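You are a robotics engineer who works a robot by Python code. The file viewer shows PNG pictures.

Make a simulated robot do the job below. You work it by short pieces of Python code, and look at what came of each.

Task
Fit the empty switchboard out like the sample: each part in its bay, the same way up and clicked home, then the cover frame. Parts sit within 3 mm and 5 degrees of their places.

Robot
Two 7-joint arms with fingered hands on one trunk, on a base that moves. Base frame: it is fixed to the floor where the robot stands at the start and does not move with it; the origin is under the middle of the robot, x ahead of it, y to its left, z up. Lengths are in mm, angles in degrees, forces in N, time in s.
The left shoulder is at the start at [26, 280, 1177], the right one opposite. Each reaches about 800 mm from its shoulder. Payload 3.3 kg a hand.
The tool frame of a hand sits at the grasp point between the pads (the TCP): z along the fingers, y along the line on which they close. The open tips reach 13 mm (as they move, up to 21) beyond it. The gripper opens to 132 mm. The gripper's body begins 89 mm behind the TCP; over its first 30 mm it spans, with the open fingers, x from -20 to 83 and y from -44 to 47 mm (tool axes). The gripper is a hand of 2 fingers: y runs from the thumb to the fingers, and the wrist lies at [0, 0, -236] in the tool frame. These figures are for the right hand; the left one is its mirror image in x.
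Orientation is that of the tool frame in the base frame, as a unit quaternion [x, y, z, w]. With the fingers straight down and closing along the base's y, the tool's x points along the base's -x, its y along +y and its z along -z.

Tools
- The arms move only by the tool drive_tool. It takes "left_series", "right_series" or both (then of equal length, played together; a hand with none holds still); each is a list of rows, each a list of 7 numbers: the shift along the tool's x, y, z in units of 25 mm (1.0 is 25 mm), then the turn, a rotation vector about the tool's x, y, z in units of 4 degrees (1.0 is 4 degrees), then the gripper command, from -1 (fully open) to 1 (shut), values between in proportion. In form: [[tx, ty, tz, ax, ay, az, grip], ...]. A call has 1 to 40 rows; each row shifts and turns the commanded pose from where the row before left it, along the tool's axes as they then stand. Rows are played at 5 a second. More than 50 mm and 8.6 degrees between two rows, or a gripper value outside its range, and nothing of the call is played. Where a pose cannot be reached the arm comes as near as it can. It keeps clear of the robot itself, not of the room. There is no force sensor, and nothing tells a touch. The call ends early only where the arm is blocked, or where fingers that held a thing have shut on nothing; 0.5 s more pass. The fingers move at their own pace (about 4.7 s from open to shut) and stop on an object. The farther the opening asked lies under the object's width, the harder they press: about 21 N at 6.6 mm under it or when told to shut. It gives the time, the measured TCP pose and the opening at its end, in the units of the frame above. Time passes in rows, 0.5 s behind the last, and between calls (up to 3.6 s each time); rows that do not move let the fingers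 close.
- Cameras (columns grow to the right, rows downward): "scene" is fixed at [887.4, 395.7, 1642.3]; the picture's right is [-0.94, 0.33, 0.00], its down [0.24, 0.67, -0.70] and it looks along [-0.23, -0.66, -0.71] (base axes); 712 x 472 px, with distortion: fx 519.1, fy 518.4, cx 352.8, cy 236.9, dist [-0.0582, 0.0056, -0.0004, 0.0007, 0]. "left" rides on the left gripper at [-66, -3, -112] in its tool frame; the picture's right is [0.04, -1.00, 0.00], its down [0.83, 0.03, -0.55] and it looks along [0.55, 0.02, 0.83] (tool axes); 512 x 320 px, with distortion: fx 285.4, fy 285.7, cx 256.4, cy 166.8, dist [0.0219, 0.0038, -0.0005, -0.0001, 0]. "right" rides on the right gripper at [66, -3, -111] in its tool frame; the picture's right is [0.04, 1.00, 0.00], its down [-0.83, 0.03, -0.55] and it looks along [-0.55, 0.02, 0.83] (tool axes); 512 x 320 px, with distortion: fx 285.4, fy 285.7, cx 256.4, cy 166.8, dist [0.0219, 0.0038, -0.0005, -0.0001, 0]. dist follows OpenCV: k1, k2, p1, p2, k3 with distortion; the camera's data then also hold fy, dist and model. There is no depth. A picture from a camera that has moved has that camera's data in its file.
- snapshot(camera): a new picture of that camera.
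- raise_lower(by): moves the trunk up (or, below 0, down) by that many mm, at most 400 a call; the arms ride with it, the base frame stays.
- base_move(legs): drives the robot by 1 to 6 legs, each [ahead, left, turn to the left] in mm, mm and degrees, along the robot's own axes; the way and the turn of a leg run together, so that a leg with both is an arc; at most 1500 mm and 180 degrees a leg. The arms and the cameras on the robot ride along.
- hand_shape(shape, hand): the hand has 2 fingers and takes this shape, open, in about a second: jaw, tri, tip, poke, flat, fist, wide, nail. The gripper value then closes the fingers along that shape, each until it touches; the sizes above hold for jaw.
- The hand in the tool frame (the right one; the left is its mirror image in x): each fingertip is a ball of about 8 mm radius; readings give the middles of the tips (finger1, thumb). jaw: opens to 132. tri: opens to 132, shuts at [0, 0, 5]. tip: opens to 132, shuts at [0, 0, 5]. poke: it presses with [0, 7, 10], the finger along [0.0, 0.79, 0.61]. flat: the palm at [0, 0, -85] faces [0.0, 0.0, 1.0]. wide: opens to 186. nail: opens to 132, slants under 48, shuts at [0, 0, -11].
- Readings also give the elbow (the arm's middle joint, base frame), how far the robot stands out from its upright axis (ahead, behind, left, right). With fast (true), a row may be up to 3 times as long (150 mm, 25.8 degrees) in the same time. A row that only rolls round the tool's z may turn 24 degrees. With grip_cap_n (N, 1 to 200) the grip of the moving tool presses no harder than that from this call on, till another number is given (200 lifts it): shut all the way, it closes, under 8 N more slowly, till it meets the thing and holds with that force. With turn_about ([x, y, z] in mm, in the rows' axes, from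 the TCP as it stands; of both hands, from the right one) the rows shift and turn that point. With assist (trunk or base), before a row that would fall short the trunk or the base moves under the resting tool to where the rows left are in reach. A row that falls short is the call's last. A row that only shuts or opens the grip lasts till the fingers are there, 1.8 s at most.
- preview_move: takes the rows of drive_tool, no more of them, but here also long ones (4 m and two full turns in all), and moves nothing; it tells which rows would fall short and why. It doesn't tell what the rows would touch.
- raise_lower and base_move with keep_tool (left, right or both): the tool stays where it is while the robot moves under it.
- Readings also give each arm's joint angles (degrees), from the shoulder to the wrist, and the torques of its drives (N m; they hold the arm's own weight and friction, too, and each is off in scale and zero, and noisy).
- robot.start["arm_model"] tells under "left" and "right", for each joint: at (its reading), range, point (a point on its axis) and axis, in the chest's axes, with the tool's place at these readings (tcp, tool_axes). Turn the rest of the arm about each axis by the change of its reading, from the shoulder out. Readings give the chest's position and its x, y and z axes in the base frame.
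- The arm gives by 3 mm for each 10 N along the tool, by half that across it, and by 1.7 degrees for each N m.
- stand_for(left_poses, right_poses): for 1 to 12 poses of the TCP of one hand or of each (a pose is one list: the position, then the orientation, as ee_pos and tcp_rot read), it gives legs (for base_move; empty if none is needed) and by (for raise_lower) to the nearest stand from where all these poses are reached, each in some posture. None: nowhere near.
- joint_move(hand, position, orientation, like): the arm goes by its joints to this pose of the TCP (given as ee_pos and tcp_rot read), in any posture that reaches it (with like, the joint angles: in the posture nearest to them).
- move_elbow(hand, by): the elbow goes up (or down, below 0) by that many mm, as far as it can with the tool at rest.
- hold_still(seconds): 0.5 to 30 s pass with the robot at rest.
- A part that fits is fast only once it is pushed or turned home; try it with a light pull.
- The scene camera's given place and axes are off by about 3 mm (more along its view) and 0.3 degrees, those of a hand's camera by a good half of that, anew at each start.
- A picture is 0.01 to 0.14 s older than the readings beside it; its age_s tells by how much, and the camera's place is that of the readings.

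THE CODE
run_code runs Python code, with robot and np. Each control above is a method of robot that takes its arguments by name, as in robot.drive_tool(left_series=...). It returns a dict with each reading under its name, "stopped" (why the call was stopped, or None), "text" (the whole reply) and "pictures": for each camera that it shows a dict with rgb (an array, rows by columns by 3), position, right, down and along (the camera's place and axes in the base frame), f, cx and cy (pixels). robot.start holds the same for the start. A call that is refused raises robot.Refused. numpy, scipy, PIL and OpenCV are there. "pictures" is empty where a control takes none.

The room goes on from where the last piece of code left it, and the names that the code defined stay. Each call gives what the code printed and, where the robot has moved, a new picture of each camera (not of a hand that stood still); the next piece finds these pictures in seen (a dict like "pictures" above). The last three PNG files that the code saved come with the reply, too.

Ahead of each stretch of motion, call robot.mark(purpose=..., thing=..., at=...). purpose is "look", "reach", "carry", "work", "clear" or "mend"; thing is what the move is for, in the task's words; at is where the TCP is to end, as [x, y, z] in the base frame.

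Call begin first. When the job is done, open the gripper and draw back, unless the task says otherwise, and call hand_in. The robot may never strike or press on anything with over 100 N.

Request:
begin()

```text
The code runs in /workdir/runs/start0.
time: 0.0
left_ee_pos: [346.8, -0.0, 1132.5]
left_tcp_rot: [0.0, 1.0, 0.002, -0.001]
left_grip_width: 132.0
left_shape: jaw
left_fingertips: [[-0.9, 74.0, 5.7], [0.0, -74.7, 4.9]]
left_joint angles: [150.2, -16.8, -119.0, 69.6, -65.3, 68.0, -93.2]
left_joint torques: [9.56, 7.26, 2.0, -3.95, 0.08, -0.01, 0.05]
left_elbow: [179.0, 172.8, 1404.4]
right_ee_pos: [296.5, -328.4, 1142.5]
right_tcp_rot: [0.001, 1.0, 0.001, -0.001]
right_grip_width: 132.1
right_shape: jaw
right_fingertips: [[0.4, 73.4, 4.9], [-0.5, -73.7, 5.4]]
right_joint angles: [-8.1, 146.5, 39.3, 113.9, -75.3, 56.8, 57.9]
right_joint torques: [7.78, 3.7, 1.71, -3.19, -0.02, -0.02, 0.1]
right_elbow: [90.4, -424.3, 1422.9]
trunk travel left (down, up): [-459.0, 302.0]
robot x, y, heading: [4.4, -3.8, -0.1]
stands out: [438.0, 297.0, 343.0, 501.0]
chest position: [9.7, -2.1, 1177.0]
chest axes: [[0.9994, 0.0001, -0.0333], [0.0, 1.0, 0.0017], [0.0333, -0.0017, 0.9994]]
at 0 s; pictures: scene, right, left
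```

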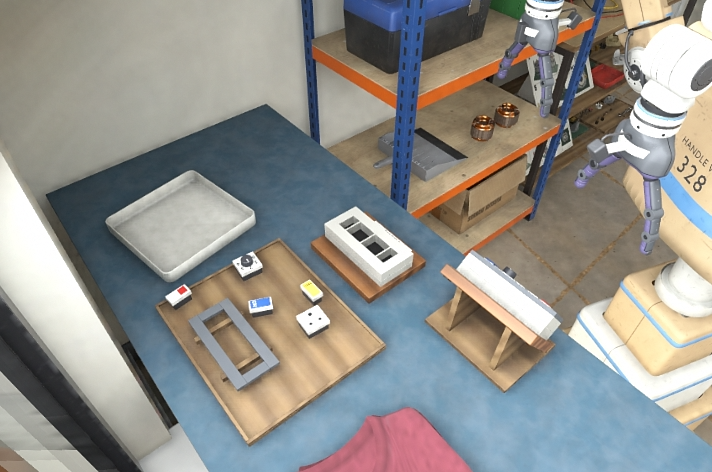

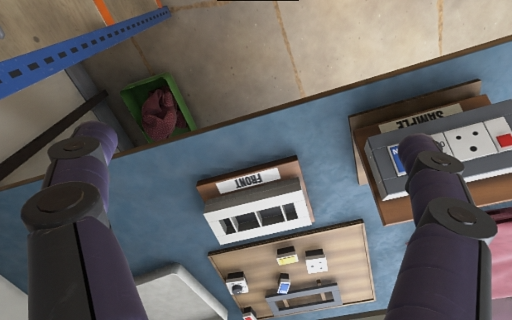

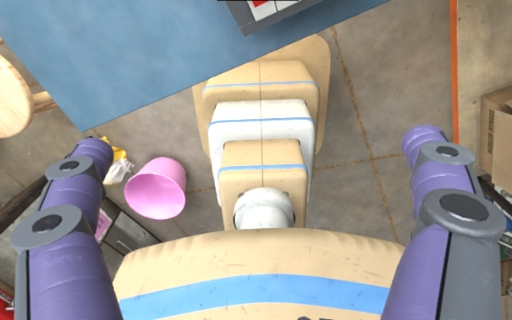

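```python
import numpy as np, cv2
from PIL import Image
print(robot.start.keys())
print(robot.start['text'])
for k,v in robot.start['pictures'].items():
    print(k,{a:b for a,b in v.items() if a!='rgb'})
print(robot.start['arm_model'])
def crop(pic,box,s,name):
    im=Image.fromarray(pic['rgb'] if isinstance(pic,dict) else pic).crop(box)
    im=im.resize((int(im.width*s),int(im.height*s)),Image.LANCZOS); im.save(name)
P0=robot.start['pictures']
crop(P0['scene'],(140,190,440,450),4,'a.png')
crop(P0['right'],(170,60,512,320),4,'b.png')
crop(P0['scene'],(400,220,600,400),5,'c.png')
```

```text
dict_keys(['stopped', 'text', 'time', 'left_ee_pos', 'left_tcp_rot', 'left_grip_width', 'left_shape', 'left_fingertips', 'left_joint angles', 'left_joint torques', 'left_elbow', 'right_ee_pos', 'right_tcp_rot', 'right_grip_width', 'right_shape', 'right_fingertips', 'right_joint angles', 'right_joint torques', 'right_elbow', 'trunk travel left (down, up)', 'robot x, y, heading', 'stands out', 'chest position', 'chest axes', 'pictures', 'arm_model'])
time: 0.0
left_ee_pos: [346.8, -0.0, 1132.5]
left_tcp_rot: [0.0, 1.0, 0.002, -0.001]
left_grip_width: 132.0
left_shape: jaw
left_fingertips: [[-0.9, 74.0, 5.7], [0.0, -74.7, 4.9]]
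left_joint angles: [150.2, -16.8, -119.0, 69.6, -65.3, 68.0, -93.2]
left_joint torques: [9.56, 7.26, 2.0, -3.95, 0.08, -0.01, 0.05]
left_elbow: [179.0, 172.8, 1404.4]
right_ee_pos: [296.5, -328.4, 1142.5]
right_tcp_rot: [0.001, 1.0, 0.001, -0.001]
right_grip_width: 132.1
right_shape: jaw
right_fingertips: [[0.4, 73.4, 4.9], [-0.5, -73.7, 5.4]]
right_joint angles: [-8.1, 146.5, 39.3, 113.9, -75.3, 56.8, 57.9]
right_joint torques: [7.78, 3.7, 1.71, -3.19, -0.02, -0.02, 0.1]
right_elbow: [90.4, -424.3, 1422.9]
trunk travel left (down, up): [-459.0, 302.0]
robot x, y, heading: [4.4, -3.8, -0.1]
stands out: [438.0, 297.0, 343.0, 501.0]
chest position: [9.7, -2.1, 1177.0]
chest axes: [[0.9994, 0.0001, -0.0333], [0.0, 1.0, 0.0017], [0.0333, -0.0017, 0.9994]]
scene {'position': array([ 887.4,  395.7, 1642.3]), 'right': array([-0.9437,  0.3309,  0.    ]), 'down': array([ 0.2363,  0.6741, -0.6998]), 'along': array([-0.2315, -0.6604, -0.7143]), 'f': 519.1, 'cx': 352.8, 'cy': 236.9, 'fy': 518.4, 'dist': array([-0.0582,  0.0056, -0.0004,  0.0007,  0.    ]), 'model': 'radial', 'age_s': 0.058}
right {'position': array([ 230.1, -331.8, 1252.7]), 'right': array([-0.0409,  0.9992,  0.0012]), 'down': array([0.8336, 0.0334, 0.5513]), 'along': array([ 0.5508,  0.0235, -0.8343]), 'f': 285.4, 'cx': 256.4, 'cy': 166.8, 'fy': 285.7, 'dist': array([ 0.0219,  0.0038, -0.0005, -0.0001,  0.    ]), 'model': 'radial', 'age_s': 0.051}
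left {'position': array([ 412. ,   -3.5, 1244.6]), 'right': array([-4.000e-02, -9.992e-01, -9.000e-04]), 'down': array([-0.8328,  0.0329,  0.5524]), 'along': array([-0.552 ,  0.0229, -0.8335]), 'f': 285.4, 'cx': 256.4, 'cy': 166.8, 'fy': 285.7, 'dist': array([ 0.0219,  0.0038, -0.0005, -0.0001,  0.    ]), 'model': 'radial', 'age_s': 0.042}
{'left': {'at': [150.19, -16.75, -119.02, 69.61, -65.29, 68.05, -93.23], 'range': [[-66.0, 170.0], [-23.0, 147.0], [-147.0, 147.0], [2.0, 144.0], [-84.0, 84.0], [-115.0, 115.0], [-172.0, 172.0]], 'point': [[16.7, 216.2, 0.5], [16.7, 282.2, 0.4], [58.1, 257.2, 73.1], [163.0, 175.0, 229.9], [260.5, 0.3, 229.0], [326.9, 3.9, 204.9], [328.8, 3.8, 149.9]], 'axis': [[-0.0001, -1.0, 0.0017], [-0.8691, 0.0009, 0.4947], [-0.4737, 0.2869, -0.8327], [0.8291, 0.464, -0.3118], [-0.3406, -0.0231, -0.9399], [-0.0562, 0.9984, -0.0042], [-0.035, 0.0022, 0.9994]], 'slides': [False, False, False, False, False, False, False], 'tcp': [335.2, 3.4, -31.3], 'tool_axes': [[-0.9994, 0.0001, -0.035], [0.0002, 1.0, -0.0022], [0.035, -0.0022, -0.9994]]}, 'right': {'at': [-8.06, 146.55, 39.3, 113.85, -75.28, 56.8, 57.92], 'range': [[-66.0, 170.0], [-23.0, 147.0], [-147.0, 147.0], [2.0, 144.0], [-84.0, 84.0], [-115.0, 115.0], [-172.0, 172.0]], 'point': [[16.7, -212.1, 1.2], [16.7, -278.2, 1.3], [26.7, -326.2, 73.6], [73.1, -423.3, 249.0], [223.7, -291.7, 250.2], [275.2, -323.3, 213.3], [277.2, -323.4, 158.3]], 'axis': [[-0.0001, -1.0, 0.0017], [-0.9905, 0.0003, 0.1374], [0.1146, -0.5498, 0.8274], [-0.5688, 0.6465, 0.5084], [0.4342, -0.289, 0.8532], [0.5311, 0.8472, 0.0167], [0.0351, -0.0023, -0.9994]], 'slides': [False, False, False, False, False, False, False], 'tcp': [283.5, -323.8, -22.9], 'tool_axes': [[-0.9994, 0.0002, -0.0351], [0.0003, 1.0, -0.0023], [0.0351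, -0.0023, -0.9994]]}}
at 0 s; pictures: a.png, b.png, c.png
```

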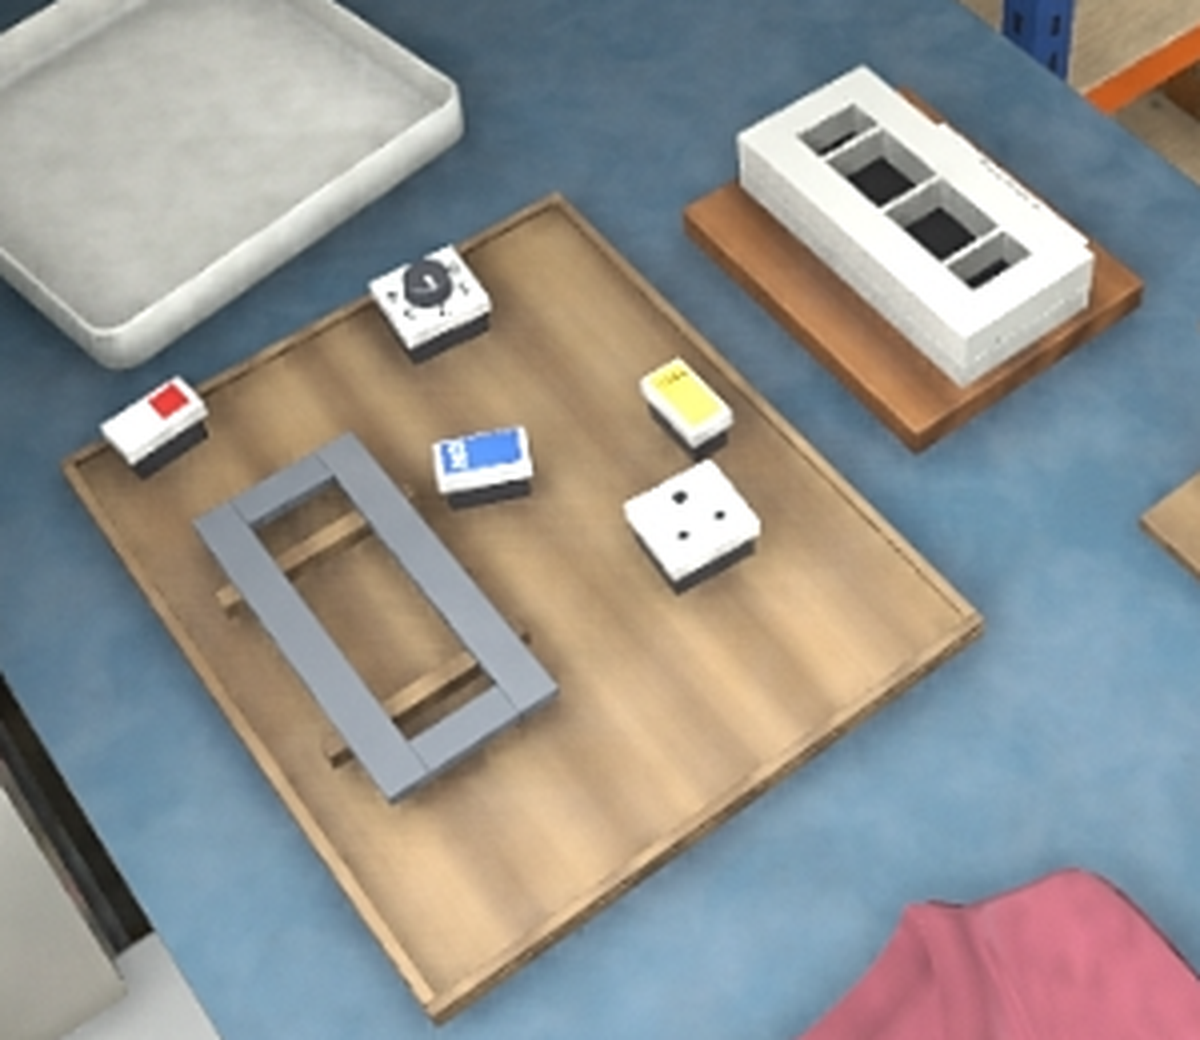

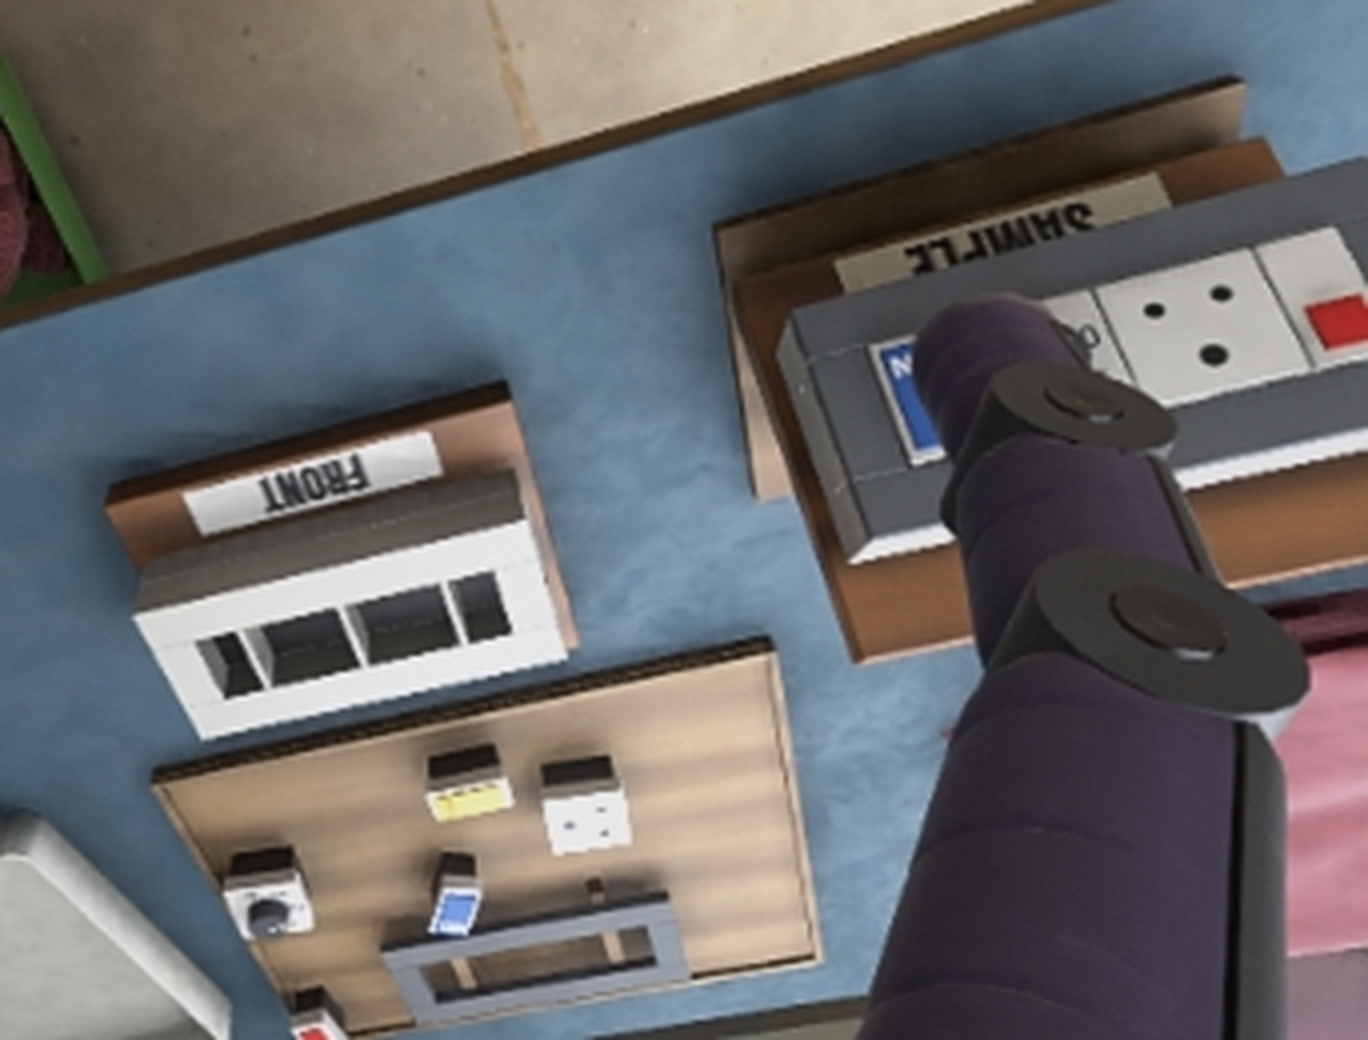

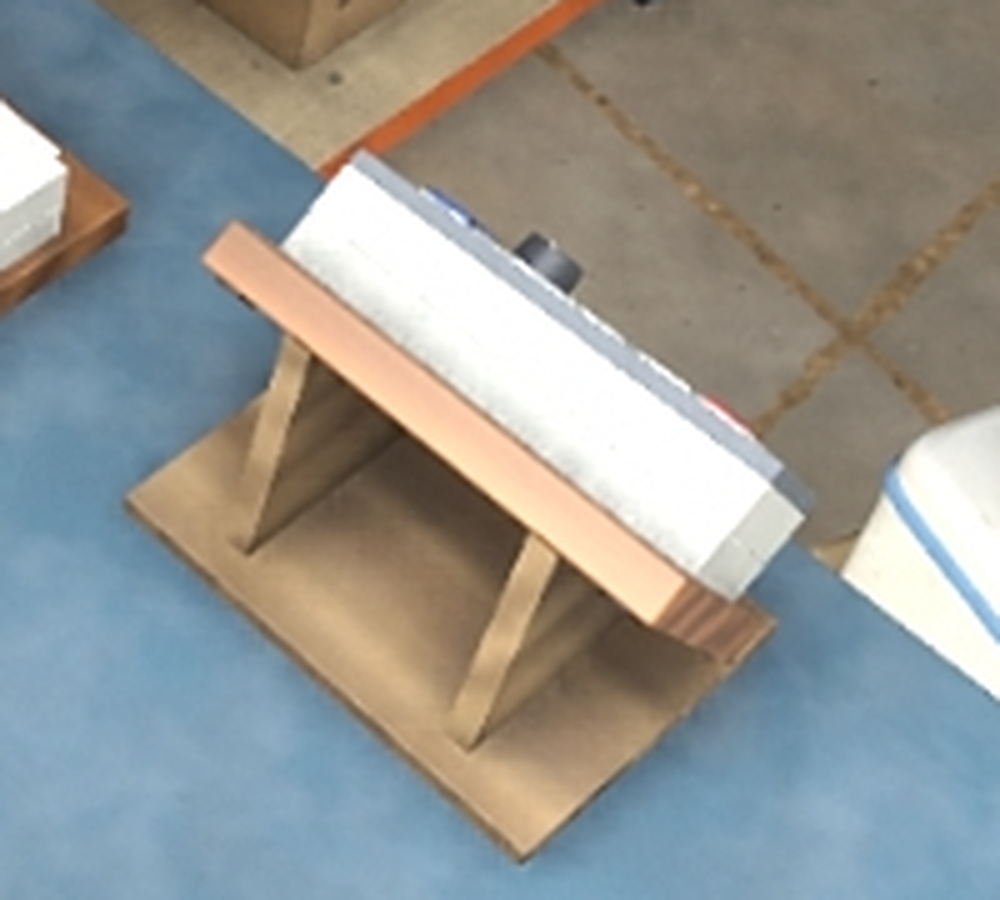

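```python
from scipy.spatial.transform import Rotation as Rot
from scipy.optimize import least_squares
np.set_printoptions(precision=2,suppress=True,linewidth=160)
def KD(p): return np.array([[p['f'],0,p['cx']],[0,p['fy'],p['cy']],[0,0,1.]]),np.array(p['dist'],float)
def Rc(p):
    R=np.array([p['right'],p['down'],p['along']],float)
    u,s,vt=np.linalg.svd(R); return u@vt
def ray(p,uv):
    K,D=KD(p); n=cv2.undistortPoints(np.array([[uv]],float),K,D)[0,0]
    d=Rc(p).T@np.array([n[0],n[1],1]); return np.array(p['position'],float),d/np.linalg.norm(d)
def onz(p,uv,z):
    o,d=ray(p,uv); return o+d*(z-o[2])/d[2]
def proj(p,X):
    X=np.atleast_2d(np.array(X,float)); K,D=KD(p)
    c=(X-p['position'])@Rc(p).T
    return cv2.projectPoints(c.reshape(-1,1,3),np.zeros(3),np.zeros(3),K,D)[0].reshape(-1,2)
def tri(obs):
    A=np.zeros((3,3));b=np.zeros(3);rs=[ray(p,uv) for p,uv in obs]
    for o,d in rs:
        M=np.eye(3)-np.outer(d,d);A+=M;b+=M@o
    X=np.linalg.solve(A,b)
    return X,[round(float(np.linalg.norm(np.cross(X-o,d))),1) for o,d in rs]
def unc(box,s,uv): return (box[0]+(uv[0]+.5)/s-.5, box[1]+(uv[1]+.5)/s-.5)
def snap(cam,n=1):
    ps=[robot.snapshot(camera=cam)['pictures'][cam] for i in range(n)]
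    p=dict(ps[-1]); p['rgb']=np.mean([q['rgb'].astype(float) for q in ps],0).round().astype(np.uint8); return p
S=lambda uv: unc((140,190),4,uv); Rr=lambda uv: unc((170,60),4,uv)
pairs={'box fr-right':((864,66),(135,612)),'box back-right':((738,137),(201,739)),'box back-left':((964,339),(567,657)),'box fr-left':((1093,256),(526,520)),
'tray fr-right':((556,194),(153,778)),'tray fr-left':((983,620),(773,645)),'tray back-left':((436,1012),(822,962)),
'socket big':((680,497),(570,825)),'blue':((483,450),(456,911)),'yellow':((686,394),(470,802)),'red':((168,400),(313,1035)),'knob':((427,279),(267,920)),
'frame fl':((557,688),(668,902)),'frame fr':((349,432),(383,953)),'frame bl':((393,795),(692,977)),'base fl':((1142,284),(510,398))}
for k,(a,b) in pairs.items():
    print(k,*tri([(P0['scene'],S(a)),(P0['right'],Rr(b))]))
r=robot.snapshot(camera='scene'); print(r.keys(), r['text'])
print(np.abs(r['pictures']['scene']['rgb'].astype(int)-P0['scene']['rgb']).mean())
```

```text
box fr-right [ 595.56 -415.2   859.89] [1.2, 1.2]
box back-right [ 679.15 -386.29  859.24] [0.1, 0.1]
box back-left [ 615.87 -211.43  859.5 ] [0.6, 0.6]
box fr-left [ 533.73 -241.18  860.27] [0.2, 0.2]
tray fr-right [ 774.87 -424.31  807.81] [2.3, 2.3]
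tray fr-left [652.7  -87.77 808.15] [0.6, 0.6]
tray back-left [933.76  13.58 809.96] [0.2, 0.2]
socket big [ 770.84 -183.2   834.81] [0.9, 0.9]
blue [ 853.55 -240.69  835.35] [1.3, 1.3]
yellow [ 751.13 -241.88  836.31] [0.4, 0.4]
red [ 996.14 -323.76  834.02] [1.3, 1.3]
knob [ 857.74 -354.6   841.45] [1.2, 1.2]
frame fl [ 851.36 -108.47  825.38] [0.5, 0.5]
frame fr [ 913.87 -281.12  825.73] [1.2, 1.2]
frame bl [930.37 -78.58 825.94] [0.7, 0.7]
base fl [ 498.08 -247.74  818.26] [0.7, 0.7]
dict_keys(['stopped', 'text', 'taken', 'pictures']) taken
0.8291416714276646
at 0 s; pictures: none, as the robot has not moved
```

```python
SC=snap('scene',12); R0=snap('right',12); L0=snap('left',8)
def rect(p,O,U,V,ur,vr,s):
    # image: columns along U, rows along V
    us=np.arange(ur[0],ur[1],1/s); vs=np.arange(vr[0],vr[1],1/s)
    uu,vv=np.meshgrid(us,vs); X=np.array(O,float)+uu[...,None]*np.array(U)+vv[...,None]*np.array(V)
    c=(X-p['position'])@Rc(p).T
    x=c[...,0]/c[...,2]; y=c[...,1]/c[...,2]; r2=x*x+y*y; k1,k2,p1,p2,k3=p['dist']
    g=1+k1*r2+k2*r2*r2
    xd=x*g+2*p1*x*y+p2*(r2+2*x*x); yd=y*g+p1*(r2+2*y*y)+2*p2*x*y
    mx=(xd*p['f']+p['cx']).astype(np.float32); my=(yd*p['fy']+p['cy']).astype(np.float32)
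    mx[c[...,2]<=0]=-10
    return cv2.remap(p['rgb'],mx,my,cv2.INTER_CUBIC)
for uv in [(266,104),(47,194),(712,437),(207,471),(560,330)]: print(uv,onz(SC,uv,800))
for uv in [(82,131),(388,0),(0,35)]: print('L',uv,onz(L0,uv,800))
for uv in [(0,188),(512,37)]: print('R',uv,onz(R0,uv,800))
print('shelf', tri([(SC,(531,220)),(R0,(172,10))]), onz(SC,(531,220),0))
im=rect(SC,(0,0,800),(0,-1,0),(-1,0,0),(-600,1000),(-1400,0),0.6); Image.fromarray(im).save('a.png')
crop(R0,(340,70,512,230),6,'b.png')
crop(L0,(0,0,512,320),2,'c.png')
def Rdown(yaw,tilt=0,roll=0):
    # yaw about base z; tilt>0: fingers lean towards the (yawed) +x
    return Rot.from_euler('z',yaw,degrees=True)*Rot.from_euler('y',-tilt,degrees=True)*Rot.from_euler('x',roll,degrees=True)*Rot.from_quat([0,1,0,0])
def pose(p,R): return [float(x) for x in p]+[float(x) for x in R.as_quat()]
for nm,p in dict(board=(606,-313,860),red=(1000,-322,825),dial=(858,-355,825),blue=(853,-240,825),sock=(770,-175,825),frame=(922,-180,820)).items():
    r=robot.stand_for(right_poses=[pose(p,Rdown(20))]); print(nm,r['text'])
```

```text
(266, 104) [  676.46 -1007.94   800.  ]
(47, 194) [1294.8  -782.56  800.  ]
(712, 437) [198.32 266.19 800.  ]
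(207, 471) [1006.94   33.76  800.  ]
(560, 330) [317.56  -9.24 800.  ]
L (82, 131) [202.64 304.15 800.  ]
L (388, 0) [ 377.03 -177.45  800.  ]
L (0, 35) [353.34 359.83 800.  ]
R (0, 188) [ 598.97 -818.3   800.  ]
R (512, 37) [291.41  38.79 800.  ]
shelf (array([ 229.89, -372.86,  808.44]), [80.7, 80.7]) [-455.24 -953.99   -0.  ]
board legs: [[150.0, -75.0, 0.0]]
by: 0.0
red legs: [[300.0, -300.0, 0.0], [0.0, 0.0, 60.0]]
by: -100.0
dial legs: [[300.0, -225.0, 0.0], [0.0, 0.0, 30.0]]
by: -100.0
blue legs: [[300.0, -225.0, 0.0], [0.0, 0.0, 30.0]]
by: -100.0
sock legs: [[225.0, -150.0, 0.0], [0.0, 0.0, 30.0]]
by: 0.0
frame legs: [[225.0, -150.0, 0.0], [0.0, 0.0, 60.0]]
by: 0.0
at 0 s; pictures: scene, a.png, b.png, c.png
```

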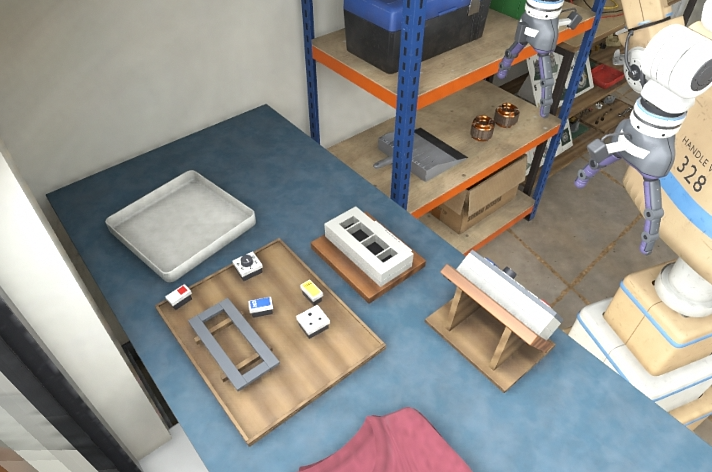

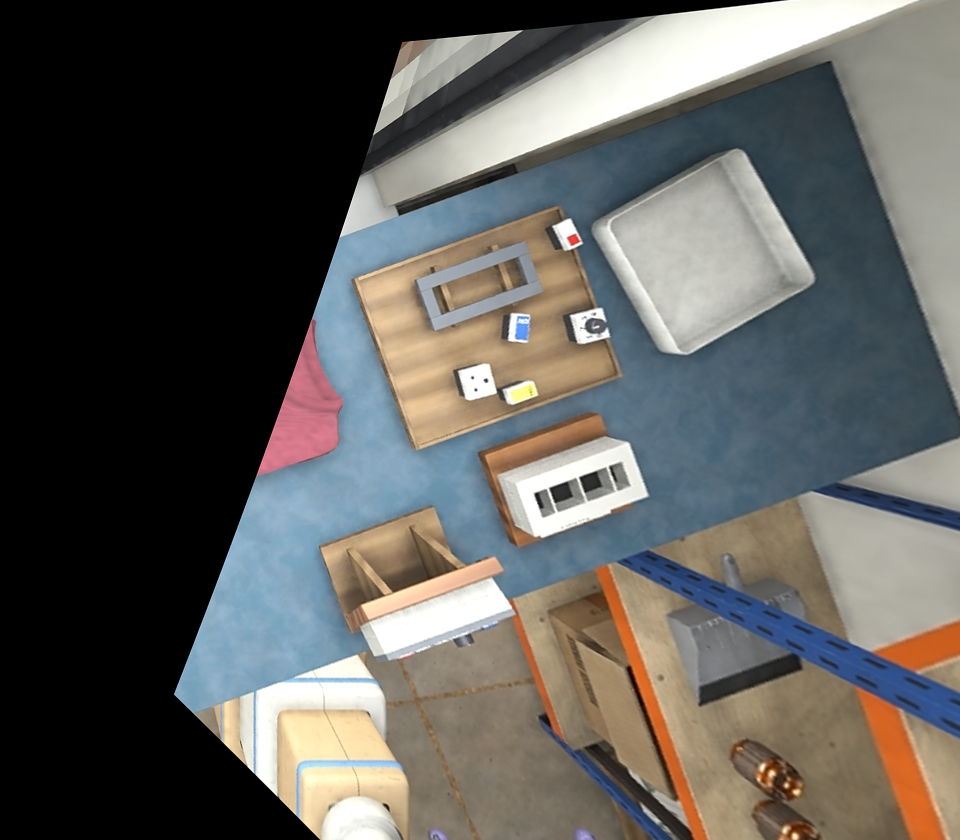

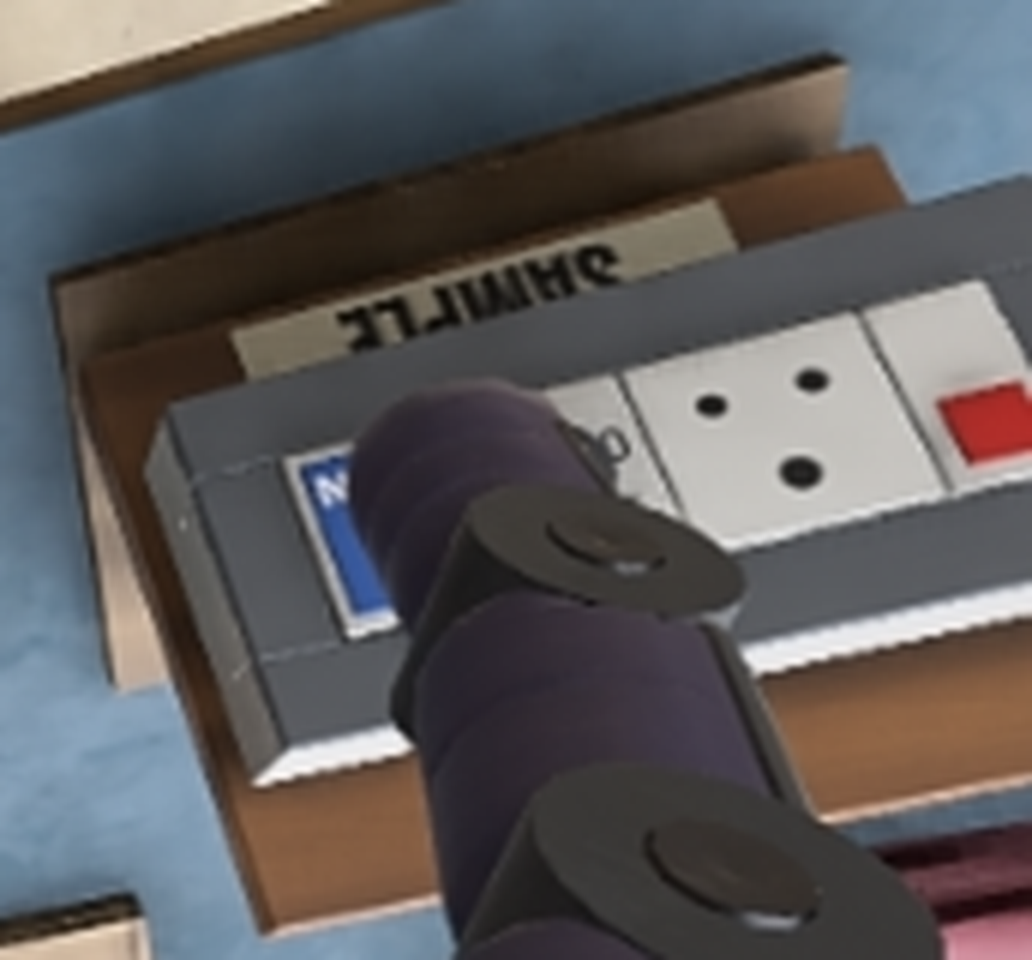

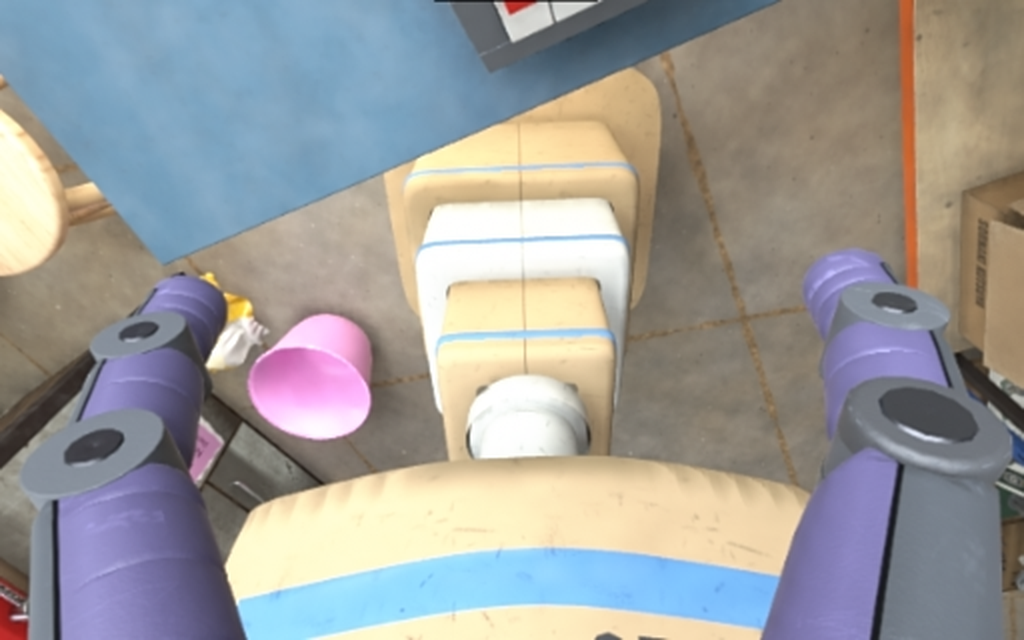

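```python
crop(SC,(540,150,712,450),4,'a.png')
crop(L0,(170,20,350,260),5,'b.png')
crop(SC,(290,0,620,260),3,'c.png')
print(onz(R0,(172,10),0), onz(SC,(531,220),0))
print(robot.preview_move.__doc__)
print([x for x in dir(robot) if not x.startswith('_')])
```

```text
[ 351.28 -649.1     0.  ] [-455.24 -953.99   -0.  ]
None
['Refused', 'start']
at 0 s; pictures: a.png, b.png, c.png
```

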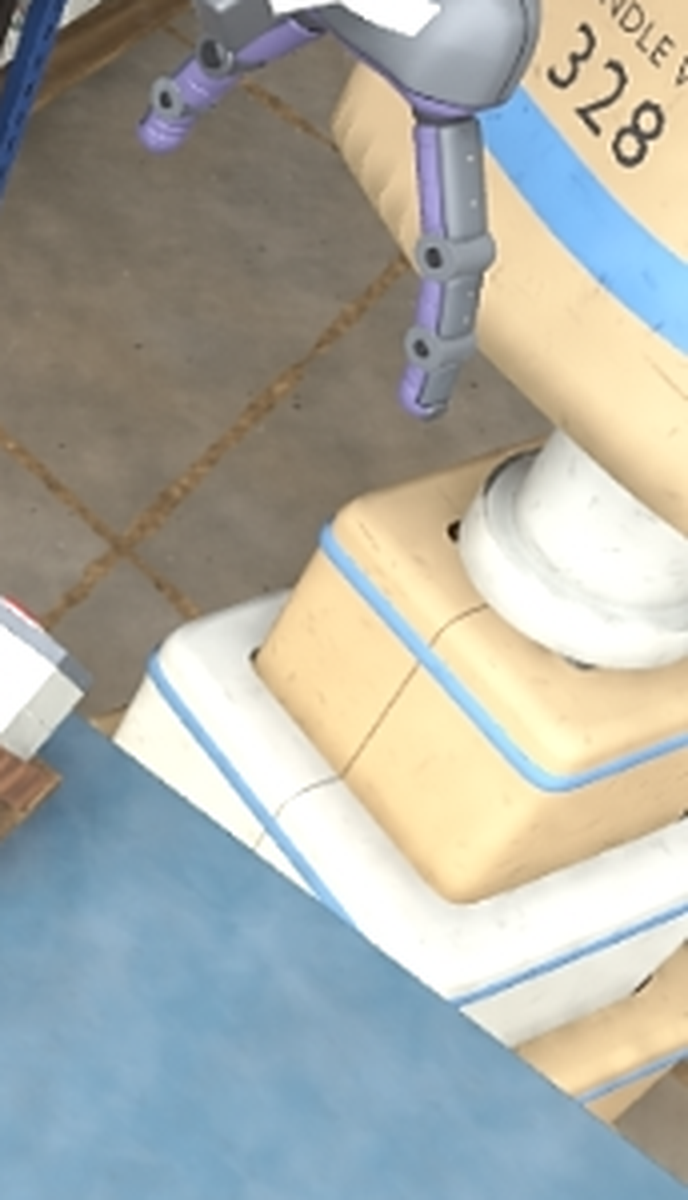

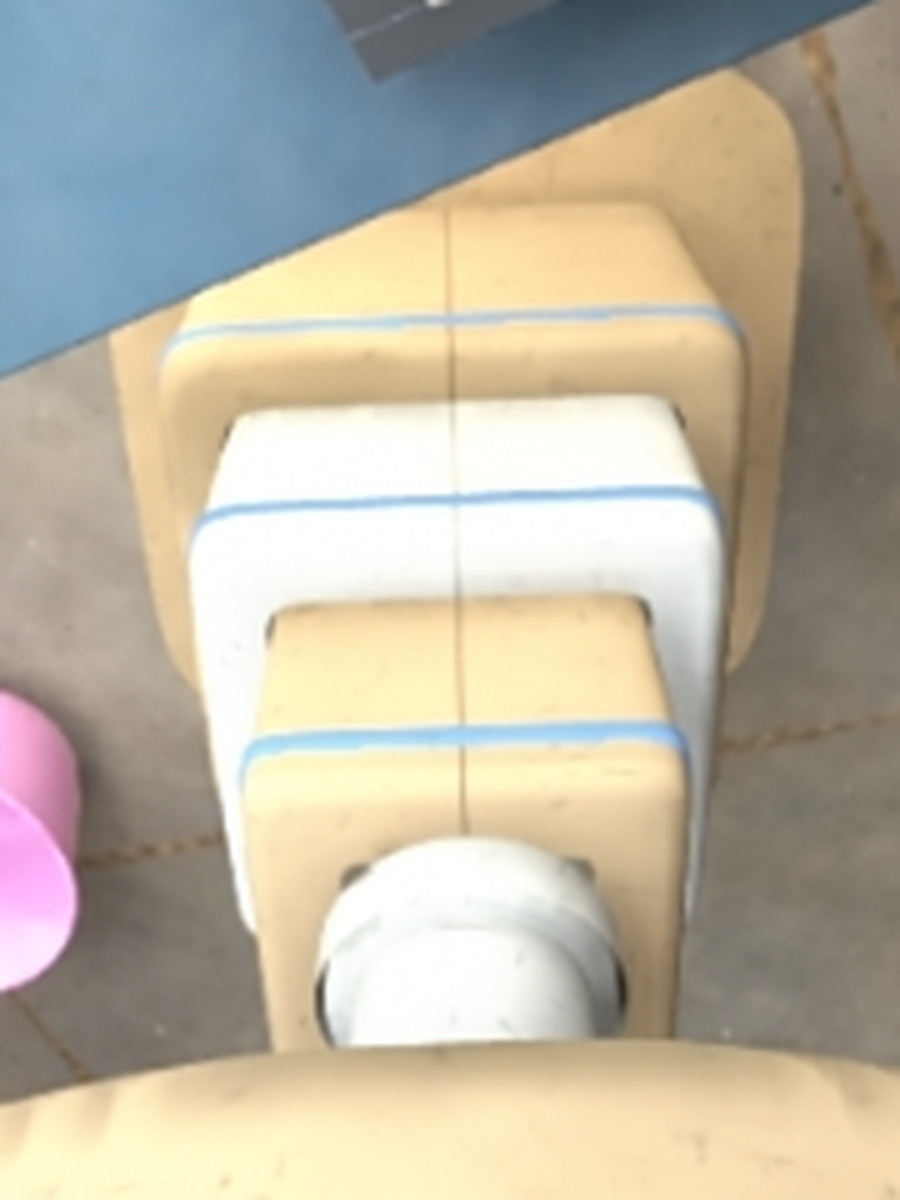

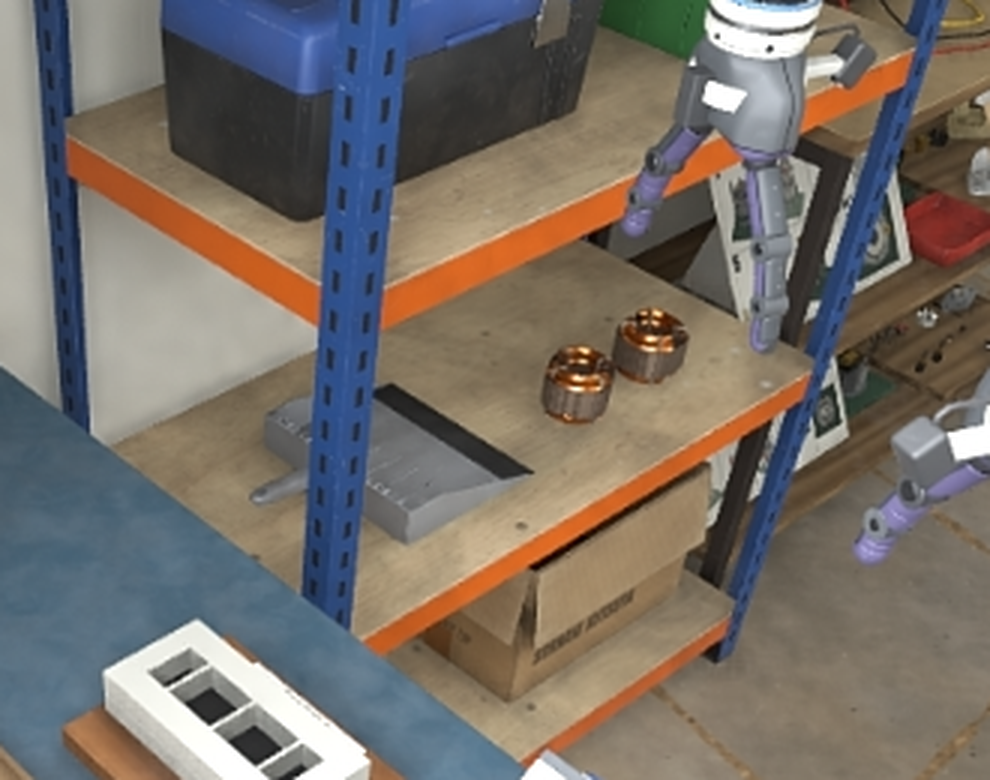

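```python
Sa=lambda uv: unc((540,150),4,uv); Lb=lambda uv: unc((170,20),5,uv)
print('top stage stripe mid',tri([(SC,Sa((425,660))),(L0,Lb((463,735)))]))
print('top stage bottom mid',tri([(SC,Sa((343,775))),(L0,Lb((459,598)))]))
print('white stripe mid',tri([(SC,Sa((268,828))),(L0,Lb((456,499)))]))
print('top stage corner L',tri([(SC,Sa((550,783))),(L0,Lb((250,752)))]))
print('tan stripe',onz(L0,Lb((452,319)),430),onz(L0,Lb((740,330)),430))
for z in (150,200,250): print('base',z,onz(L0,Lb((449,205)),z),onz(L0,Lb((730,68)),z),onz(L0,Lb((803,180)),z),onz(L0,Lb((735,668)),z),onz(L0,Lb((112,340)),z))
for z in (900,950,1000): print('chest',z,onz(L0,Lb((465,1040)),z),onz(L0,(123,255),z),onz(L0,(264,274),z))
# post: vertical line from two rays
def vline(obs):
    A=[];b=[]
    for p,uv in obs:
        o,d=ray(p,uv); n=np.array([-d[1],d[0]]);n/=np.linalg.norm(n);A.append(n);b.append(n@o[:2])
    return np.linalg.lstsq(np.array(A),np.array(b),rcond=None)[:2]
print('post',vline([(SC,(414,10)),(SC,(400,190)),(R0,(5,75)),(R0,(160,15))]))
for z in (500,520,550): print('shelf edge',onz(L0,(453,10),z),onz(L0,(455,135),z),onz(SC,(420,207),z),onz(SC,(555,127),z))
print('green bin',onz(R0,(125,90),250),onz(R0,(172,75),250))
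print('sample corner',tri([(SC,unc((400,220),5,(815,497))),(L0,Lb((378,82)))]))
print('sample top',tri([(SC,unc((400,220),5,(234,220))),(R0,unc((340,70),6,(270,925)))]),tri([(SC,unc((400,220),5,(360,148))),(R0,unc((340,70),6,(288,750)))]))
```

```text
top stage stripe mid (array([ 85.85,  -2.19, 751.28]), [0.5, 0.5])
top stage bottom mid (array([ 91.58,  -1.77, 643.73]), [0.5, 0.5])
white stripe mid (array([126.1 ,  -2.34, 605.7 ]), [0.4, 0.4])
top stage corner L (array([ 86.1 ,  85.58, 759.8 ]), [0.0, 0.0])
tan stripe [158.11  -2.91 430.  ] [ 144.96 -168.08  430.  ]
base 150 [154.79  -3.27 150.  ] [ 237.99 -202.65  150.  ] [ 161.33 -261.47  150.  ] [-250.95 -244.37  150.  ] [ 64.64 261.32 150.  ]
base 200 [166.54  -3.28 200.  ] [ 245.94 -193.55  200.  ] [ 172.78 -249.69  200.  ] [-220.67 -233.36  200.  ] [ 80.5  249.22 200.  ]
base 250 [178.29  -3.29 250.  ] [ 253.89 -184.46  250.  ] [ 184.23 -237.91  250.  ] [-190.38 -222.36  250.  ] [ 96.37 237.13 250.  ]
chest 900 [ 60.69   0.43 900.  ] [  2.36 254.44 900.  ] [-63.44   1.24 900.  ]
chest 950 [111.67  -0.14 950.  ] [ 61.8  217.02 950.  ] [  5.55   0.56 950.  ]
chest 1000 [ 162.64   -0.71 1000.  ] [ 121.23  179.59 1000.  ] [  74.53   -0.13 1000.  ]
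post (array([ 362.54, -677.7 ]), array([2.32]))
shelf edge [ 325.97 -444.68  500.  ] [   5.84 -559.52  500.  ] [ 264.59 -716.98  500.  ] [-435.41 -969.58  500.  ]
shelf edge [ 328.28 -432.83  520.  ] [  16.75 -544.58  520.  ] [ 275.5  -697.49  520.  ] [-412.25 -945.68  520.  ]
shelf edge [ 331.74 -415.06  550.  ] [  33.11 -522.18  550.  ] [ 291.85 -668.27  550.  ] [-377.51 -909.82  550.  ]
green bin [ 584.46 -783.42  250.  ] [ 523.98 -610.77  250.  ]
sample corner (array([354.96,  12.06, 882.54]), [0.1, 0.1])
sample top (array([ 525.71, -129.7 ,  945.73]), [0.2, 0.2]) (array([ 468.15, -143.46,  949.29]), [0.3, 0.3])
at 0 s; pictures: none, as the robot has not moved
```

```python
AM=robot.start['arm_model']['right']
AX=np.array(AM['axis']);AX/=np.linalg.norm(AX,axis=1)[:,None];PT=np.array(AM['point']);Q0=np.array(AM['at']);RG=np.array(AM['range'])
TA=np.array(AM['tool_axes']).T; TC=np.array(AM['tcp'])
def rod(a,t):
    K=np.array([[0,-a[2],a[1]],[a[2],0,-a[0]],[-a[1],a[0],0]]);t=np.asarray(t)[...,None,None]
    return np.eye(3)+np.sin(t)*K+(1-np.cos(t))*(K@K)
def fkb(Q):
    N=len(Q);R=np.tile(np.eye(3),(N,1,1));t=np.zeros((N,3));ps=[];as_=[]
    for i in range(7):
        ps.append(R@PT[i]+t);as_.append(R@AX[i])
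        Ri=rod(AX[i],np.radians(Q[:,i]-Q0[i])); ti=PT[i]-Ri@PT[i]
        t=t+np.einsum('nij,nj->ni',R,ti);R=R@Ri
    return R@TC+t,R@TA,np.stack(ps,1),np.stack(as_,1)
def ikb(P,Rt,Q,it=80,mg=3):
    Q=Q.copy()
    for k in range(it):
        p,R,ps,a=fkb(Q)
        e=np.concatenate([P-p,200*Rot.from_matrix(Rt@R.transpose(0,2,1)).as_rotvec()],1)
        J=np.concatenate([np.cross(a,p[:,None]-ps),200*a],2).transpose(0,2,1)
        for rep in range(2):
            dq=np.einsum('nji,nj->ni',J,np.linalg.solve(J@J.transpose(0,2,1)+100*np.eye(6),e[...,None])[...,0])
            lock=((Q<=RG[:,0]+mg+1e-6)&(dq<0))|((Q>=RG[:,1]-mg-1e-6)&(dq>0))
            J=J*(~lock)[:,None,:]
        dq=np.degrees(dq);dq/=np.maximum(1,np.abs(dq).max(1)/15)[:,None]
        Q=np.clip(Q+dq,RG[:,0]+mg,RG[:,1]-mg)
    return Q,np.linalg.norm(e,axis=1)
CA=np.array(robot.start['chest axes']); CP=np.array(robot.start['chest position'])
print(fkb(Q0[None])[0]@CA+CP)
rng=np.random.default_rng(0)
RGs=RG.copy(); RG[6]=[-1000,1000]
xs=np.arange(-100,601,50); ys=np.arange(100,-851,-50)
Rt=CA@Rdown(0).as_matrix()
for z in (930,830,730,630):
    G=np.array([[x,y,z] for x in xs for y in ys],float); ns=10
    Pq=np.repeat((G-CP)@CA.T,ns,0); Qi=rng.uniform(RGs[:,0],RGs[:,1],(len(Pq),7)); Qi[::ns]=Q0
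    Q,e=ikb(Pq,Rt,Qi,60); ok=(e<1).reshape(len(xs),len(ys),ns)
    print('z',z,'cols y',ys[0],'..',ys[-1])
    for i in range(len(xs)-1,-1,-1): print('%5d'%xs[i],' '.join('#' if ok[i,j,0] else ('o' if ok[i,j].any() else '.') for j in range(len(ys))))
RG[:]=RGs
```

```text
[[ 292.27 -325.83 1144.12]]
z 930 cols y 100 .. -850
  600 . . . . . . . . . . . . . . . . . . . .
  550 . . . . o o . o o o o o . . . . . . . .
  500 . . . . o . o o o . o o o o . . . . . .
  450 . . . o o o o . . o # # # # # o . . . .
  400 . . . o o o o o # # # # # # # # o . . .
  350 . . o o o . o # # # # # # # # # # . . .
  300 . o . o o o o # # # # # # # # # # # . .
  250 . . o . o o . . . . # # # # # # # # . .
  200 . . o o o . . . . . . # # # # # # # # .
  150 . . o o . . . . . . . . # # # # # # # .
  100 . . . o . . . . . . . . . # # # # # # .
   50 . . . . . . . . . . . . . # # # # # # .
    0 . . . . . . . . . . . . . o # # # # # .
  -50 . . . . . . . . . . . . . o o # # # # .
 -100 . . . . . . . . . . . . o . o o # # # .
z 830 cols y 100 .. -850
  600 . . . . . . . . . . . . . . . . . . . .
  550 . . . . . o o . o o o o . . . . . . . .
  500 . . . o o o o o o o o o o o . . . . . .
  450 . . . o o o o o o o . o o o o . . . . .
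  400 . . . o o o o . o o # # # # o o . . . .
  350 . . o o o o . o o # # # # # # # . . . .
  300 . . o o o o o o # # # # # # # # # o . .
  250 . . o o o o o o # # # # # # # # # # . .
  200 . . o o o o . . . . . # # # # # # # o .
  150 . . . . o . . . . . . . # # # # # # # .
  100 . . . . . . . . . . . . # # # # # # # .
   50 . . . . . . . . . . . . # # # # # # # .
    0 . . . . . . . . . . . . # # # # # # # .
  -50 . . . . . . . . . . . . # # # # # # # .
 -100 . . . . . . . . . . . . # # # # # # o .
z 730 cols y 100 .. -850
  600 . . . . . . . . . . . . . . . . . . . .
  550 . . . . . . . . . . . . . . . . . . . .
  500 . . . . . o o o o o o o o . . . . . . .
  450 . . . o o o o o o o o o o o . . . . . .
  400 . . o o o o o o o o o o o o o . . . . .
  350 . . o o o o o o o o o o o o o o . . . .
  300 . . o o o . o o o o o o o o o o o . . .
  250 . . o o o o o o . o o o # # # # # # . .
  200 . . o o o o o o o o o # # # # # # # . .
  150 . . o o o o o o o o o # # # # # # # . .
  100 o . . . o o . . . . o # # # # # # # . .
   50 o o . . o o . . . . # # # # # # # # # .
    0 o o . . o o . . . . # # # # # # # # # .
  -50 o o . . o o . . . . # # # # # # # o . .
 -100 . o . . . # o o # # # # # # # # # o . .
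z 630 cols y 100 .. -850
  600 . . . . . . . . . . . . . . . . . . . .
  550 . . . . . . . . . . . . . . . . . . . .
  500 . . . . . . . . . . . . . . . . . . . .
  450 . . . . o o o o o o o o . . . . . . . .
  400 . . . o o o o o o o o o o o . . . . . .
  350 . . o o o o o o o o o o o o o . . . . .
  300 . . o o o o o o o o o o o o o o . . . .
  250 . o o o o o o o o o o o o o o o . . . .
  200 . o o o o o o o o o o o o o # # # . . .
  150 . o o o o o o o o o # # # # # # # . . .
  100 o o o o o o o o # # # # # # # # # . . .
   50 o o o o o o o o # # # # # # # # # # . .
    0 o o o o o o o # # # # # # # # # # # . .
  -50 o o o o o o # # # # # # # # # # # . . .
 -100 . o o o o o # # # # # # # # # # # . . .
at 0 s; pictures: none, as the robot has not moved
```

```python
TH=20.0
U=np.array([np.cos(np.radians(TH)),np.sin(np.radians(TH)),0]);V=np.array([-U[1],U[0],0]);Z=np.array([0,0,1.])
def W(u,v,z): return u*U+v*V+z*Z
def T(X): X=np.array(X); return np.stack([X@U,X@V,X[...,2]],-1)
def top(p,z,u0,u1,v0,v1,s,grid=10,lab=20):
    im=rect(p,z*Z,-V,-U,(-v1,-v0),(-u1,-u0),s).copy()
    if grid:
        for u in range(int(np.ceil(u0/grid))*grid,int(u1)+1,grid):
            y=int(round((u1-u)*s)); cv2.line(im,(0,y),(8,y),(255,0,0),1)
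            if u%lab==0: cv2.putText(im,str(u),(10,y+4),0,0.4,(255,0,0),1)
            for v in range(int(np.ceil(v0/grid))*grid,int(v1)+1,grid):
                x=int(round((v1-v)*s)); cv2.circle(im,(x,y),1,(0,255,0),-1)
        for v in range(int(np.ceil(v0/grid))*grid,int(v1)+1,grid):
            x=int(round((v1-v)*s)); cv2.line(im,(x,0),(x,8),(255,0,0),1)
            if v%lab==0: cv2.putText(im,str(v),(x-18,20),0,0.4,(255,0,0),1)
    return im
def sv(im,n): Image.fromarray(im).save(n)
sv(top(SC,835,590,880,-690,-370,4),'a.png')
sv(top(R0,835,590,880,-690,-370,4),'b.png')
sv(np.vstack([top(SC,860,400,520,-610,-390,5),top(R0,860,400,520,-610,-390,5)]),'c.png')
```

```text
at 0 s; pictures: a.png, b.png, c.png
```

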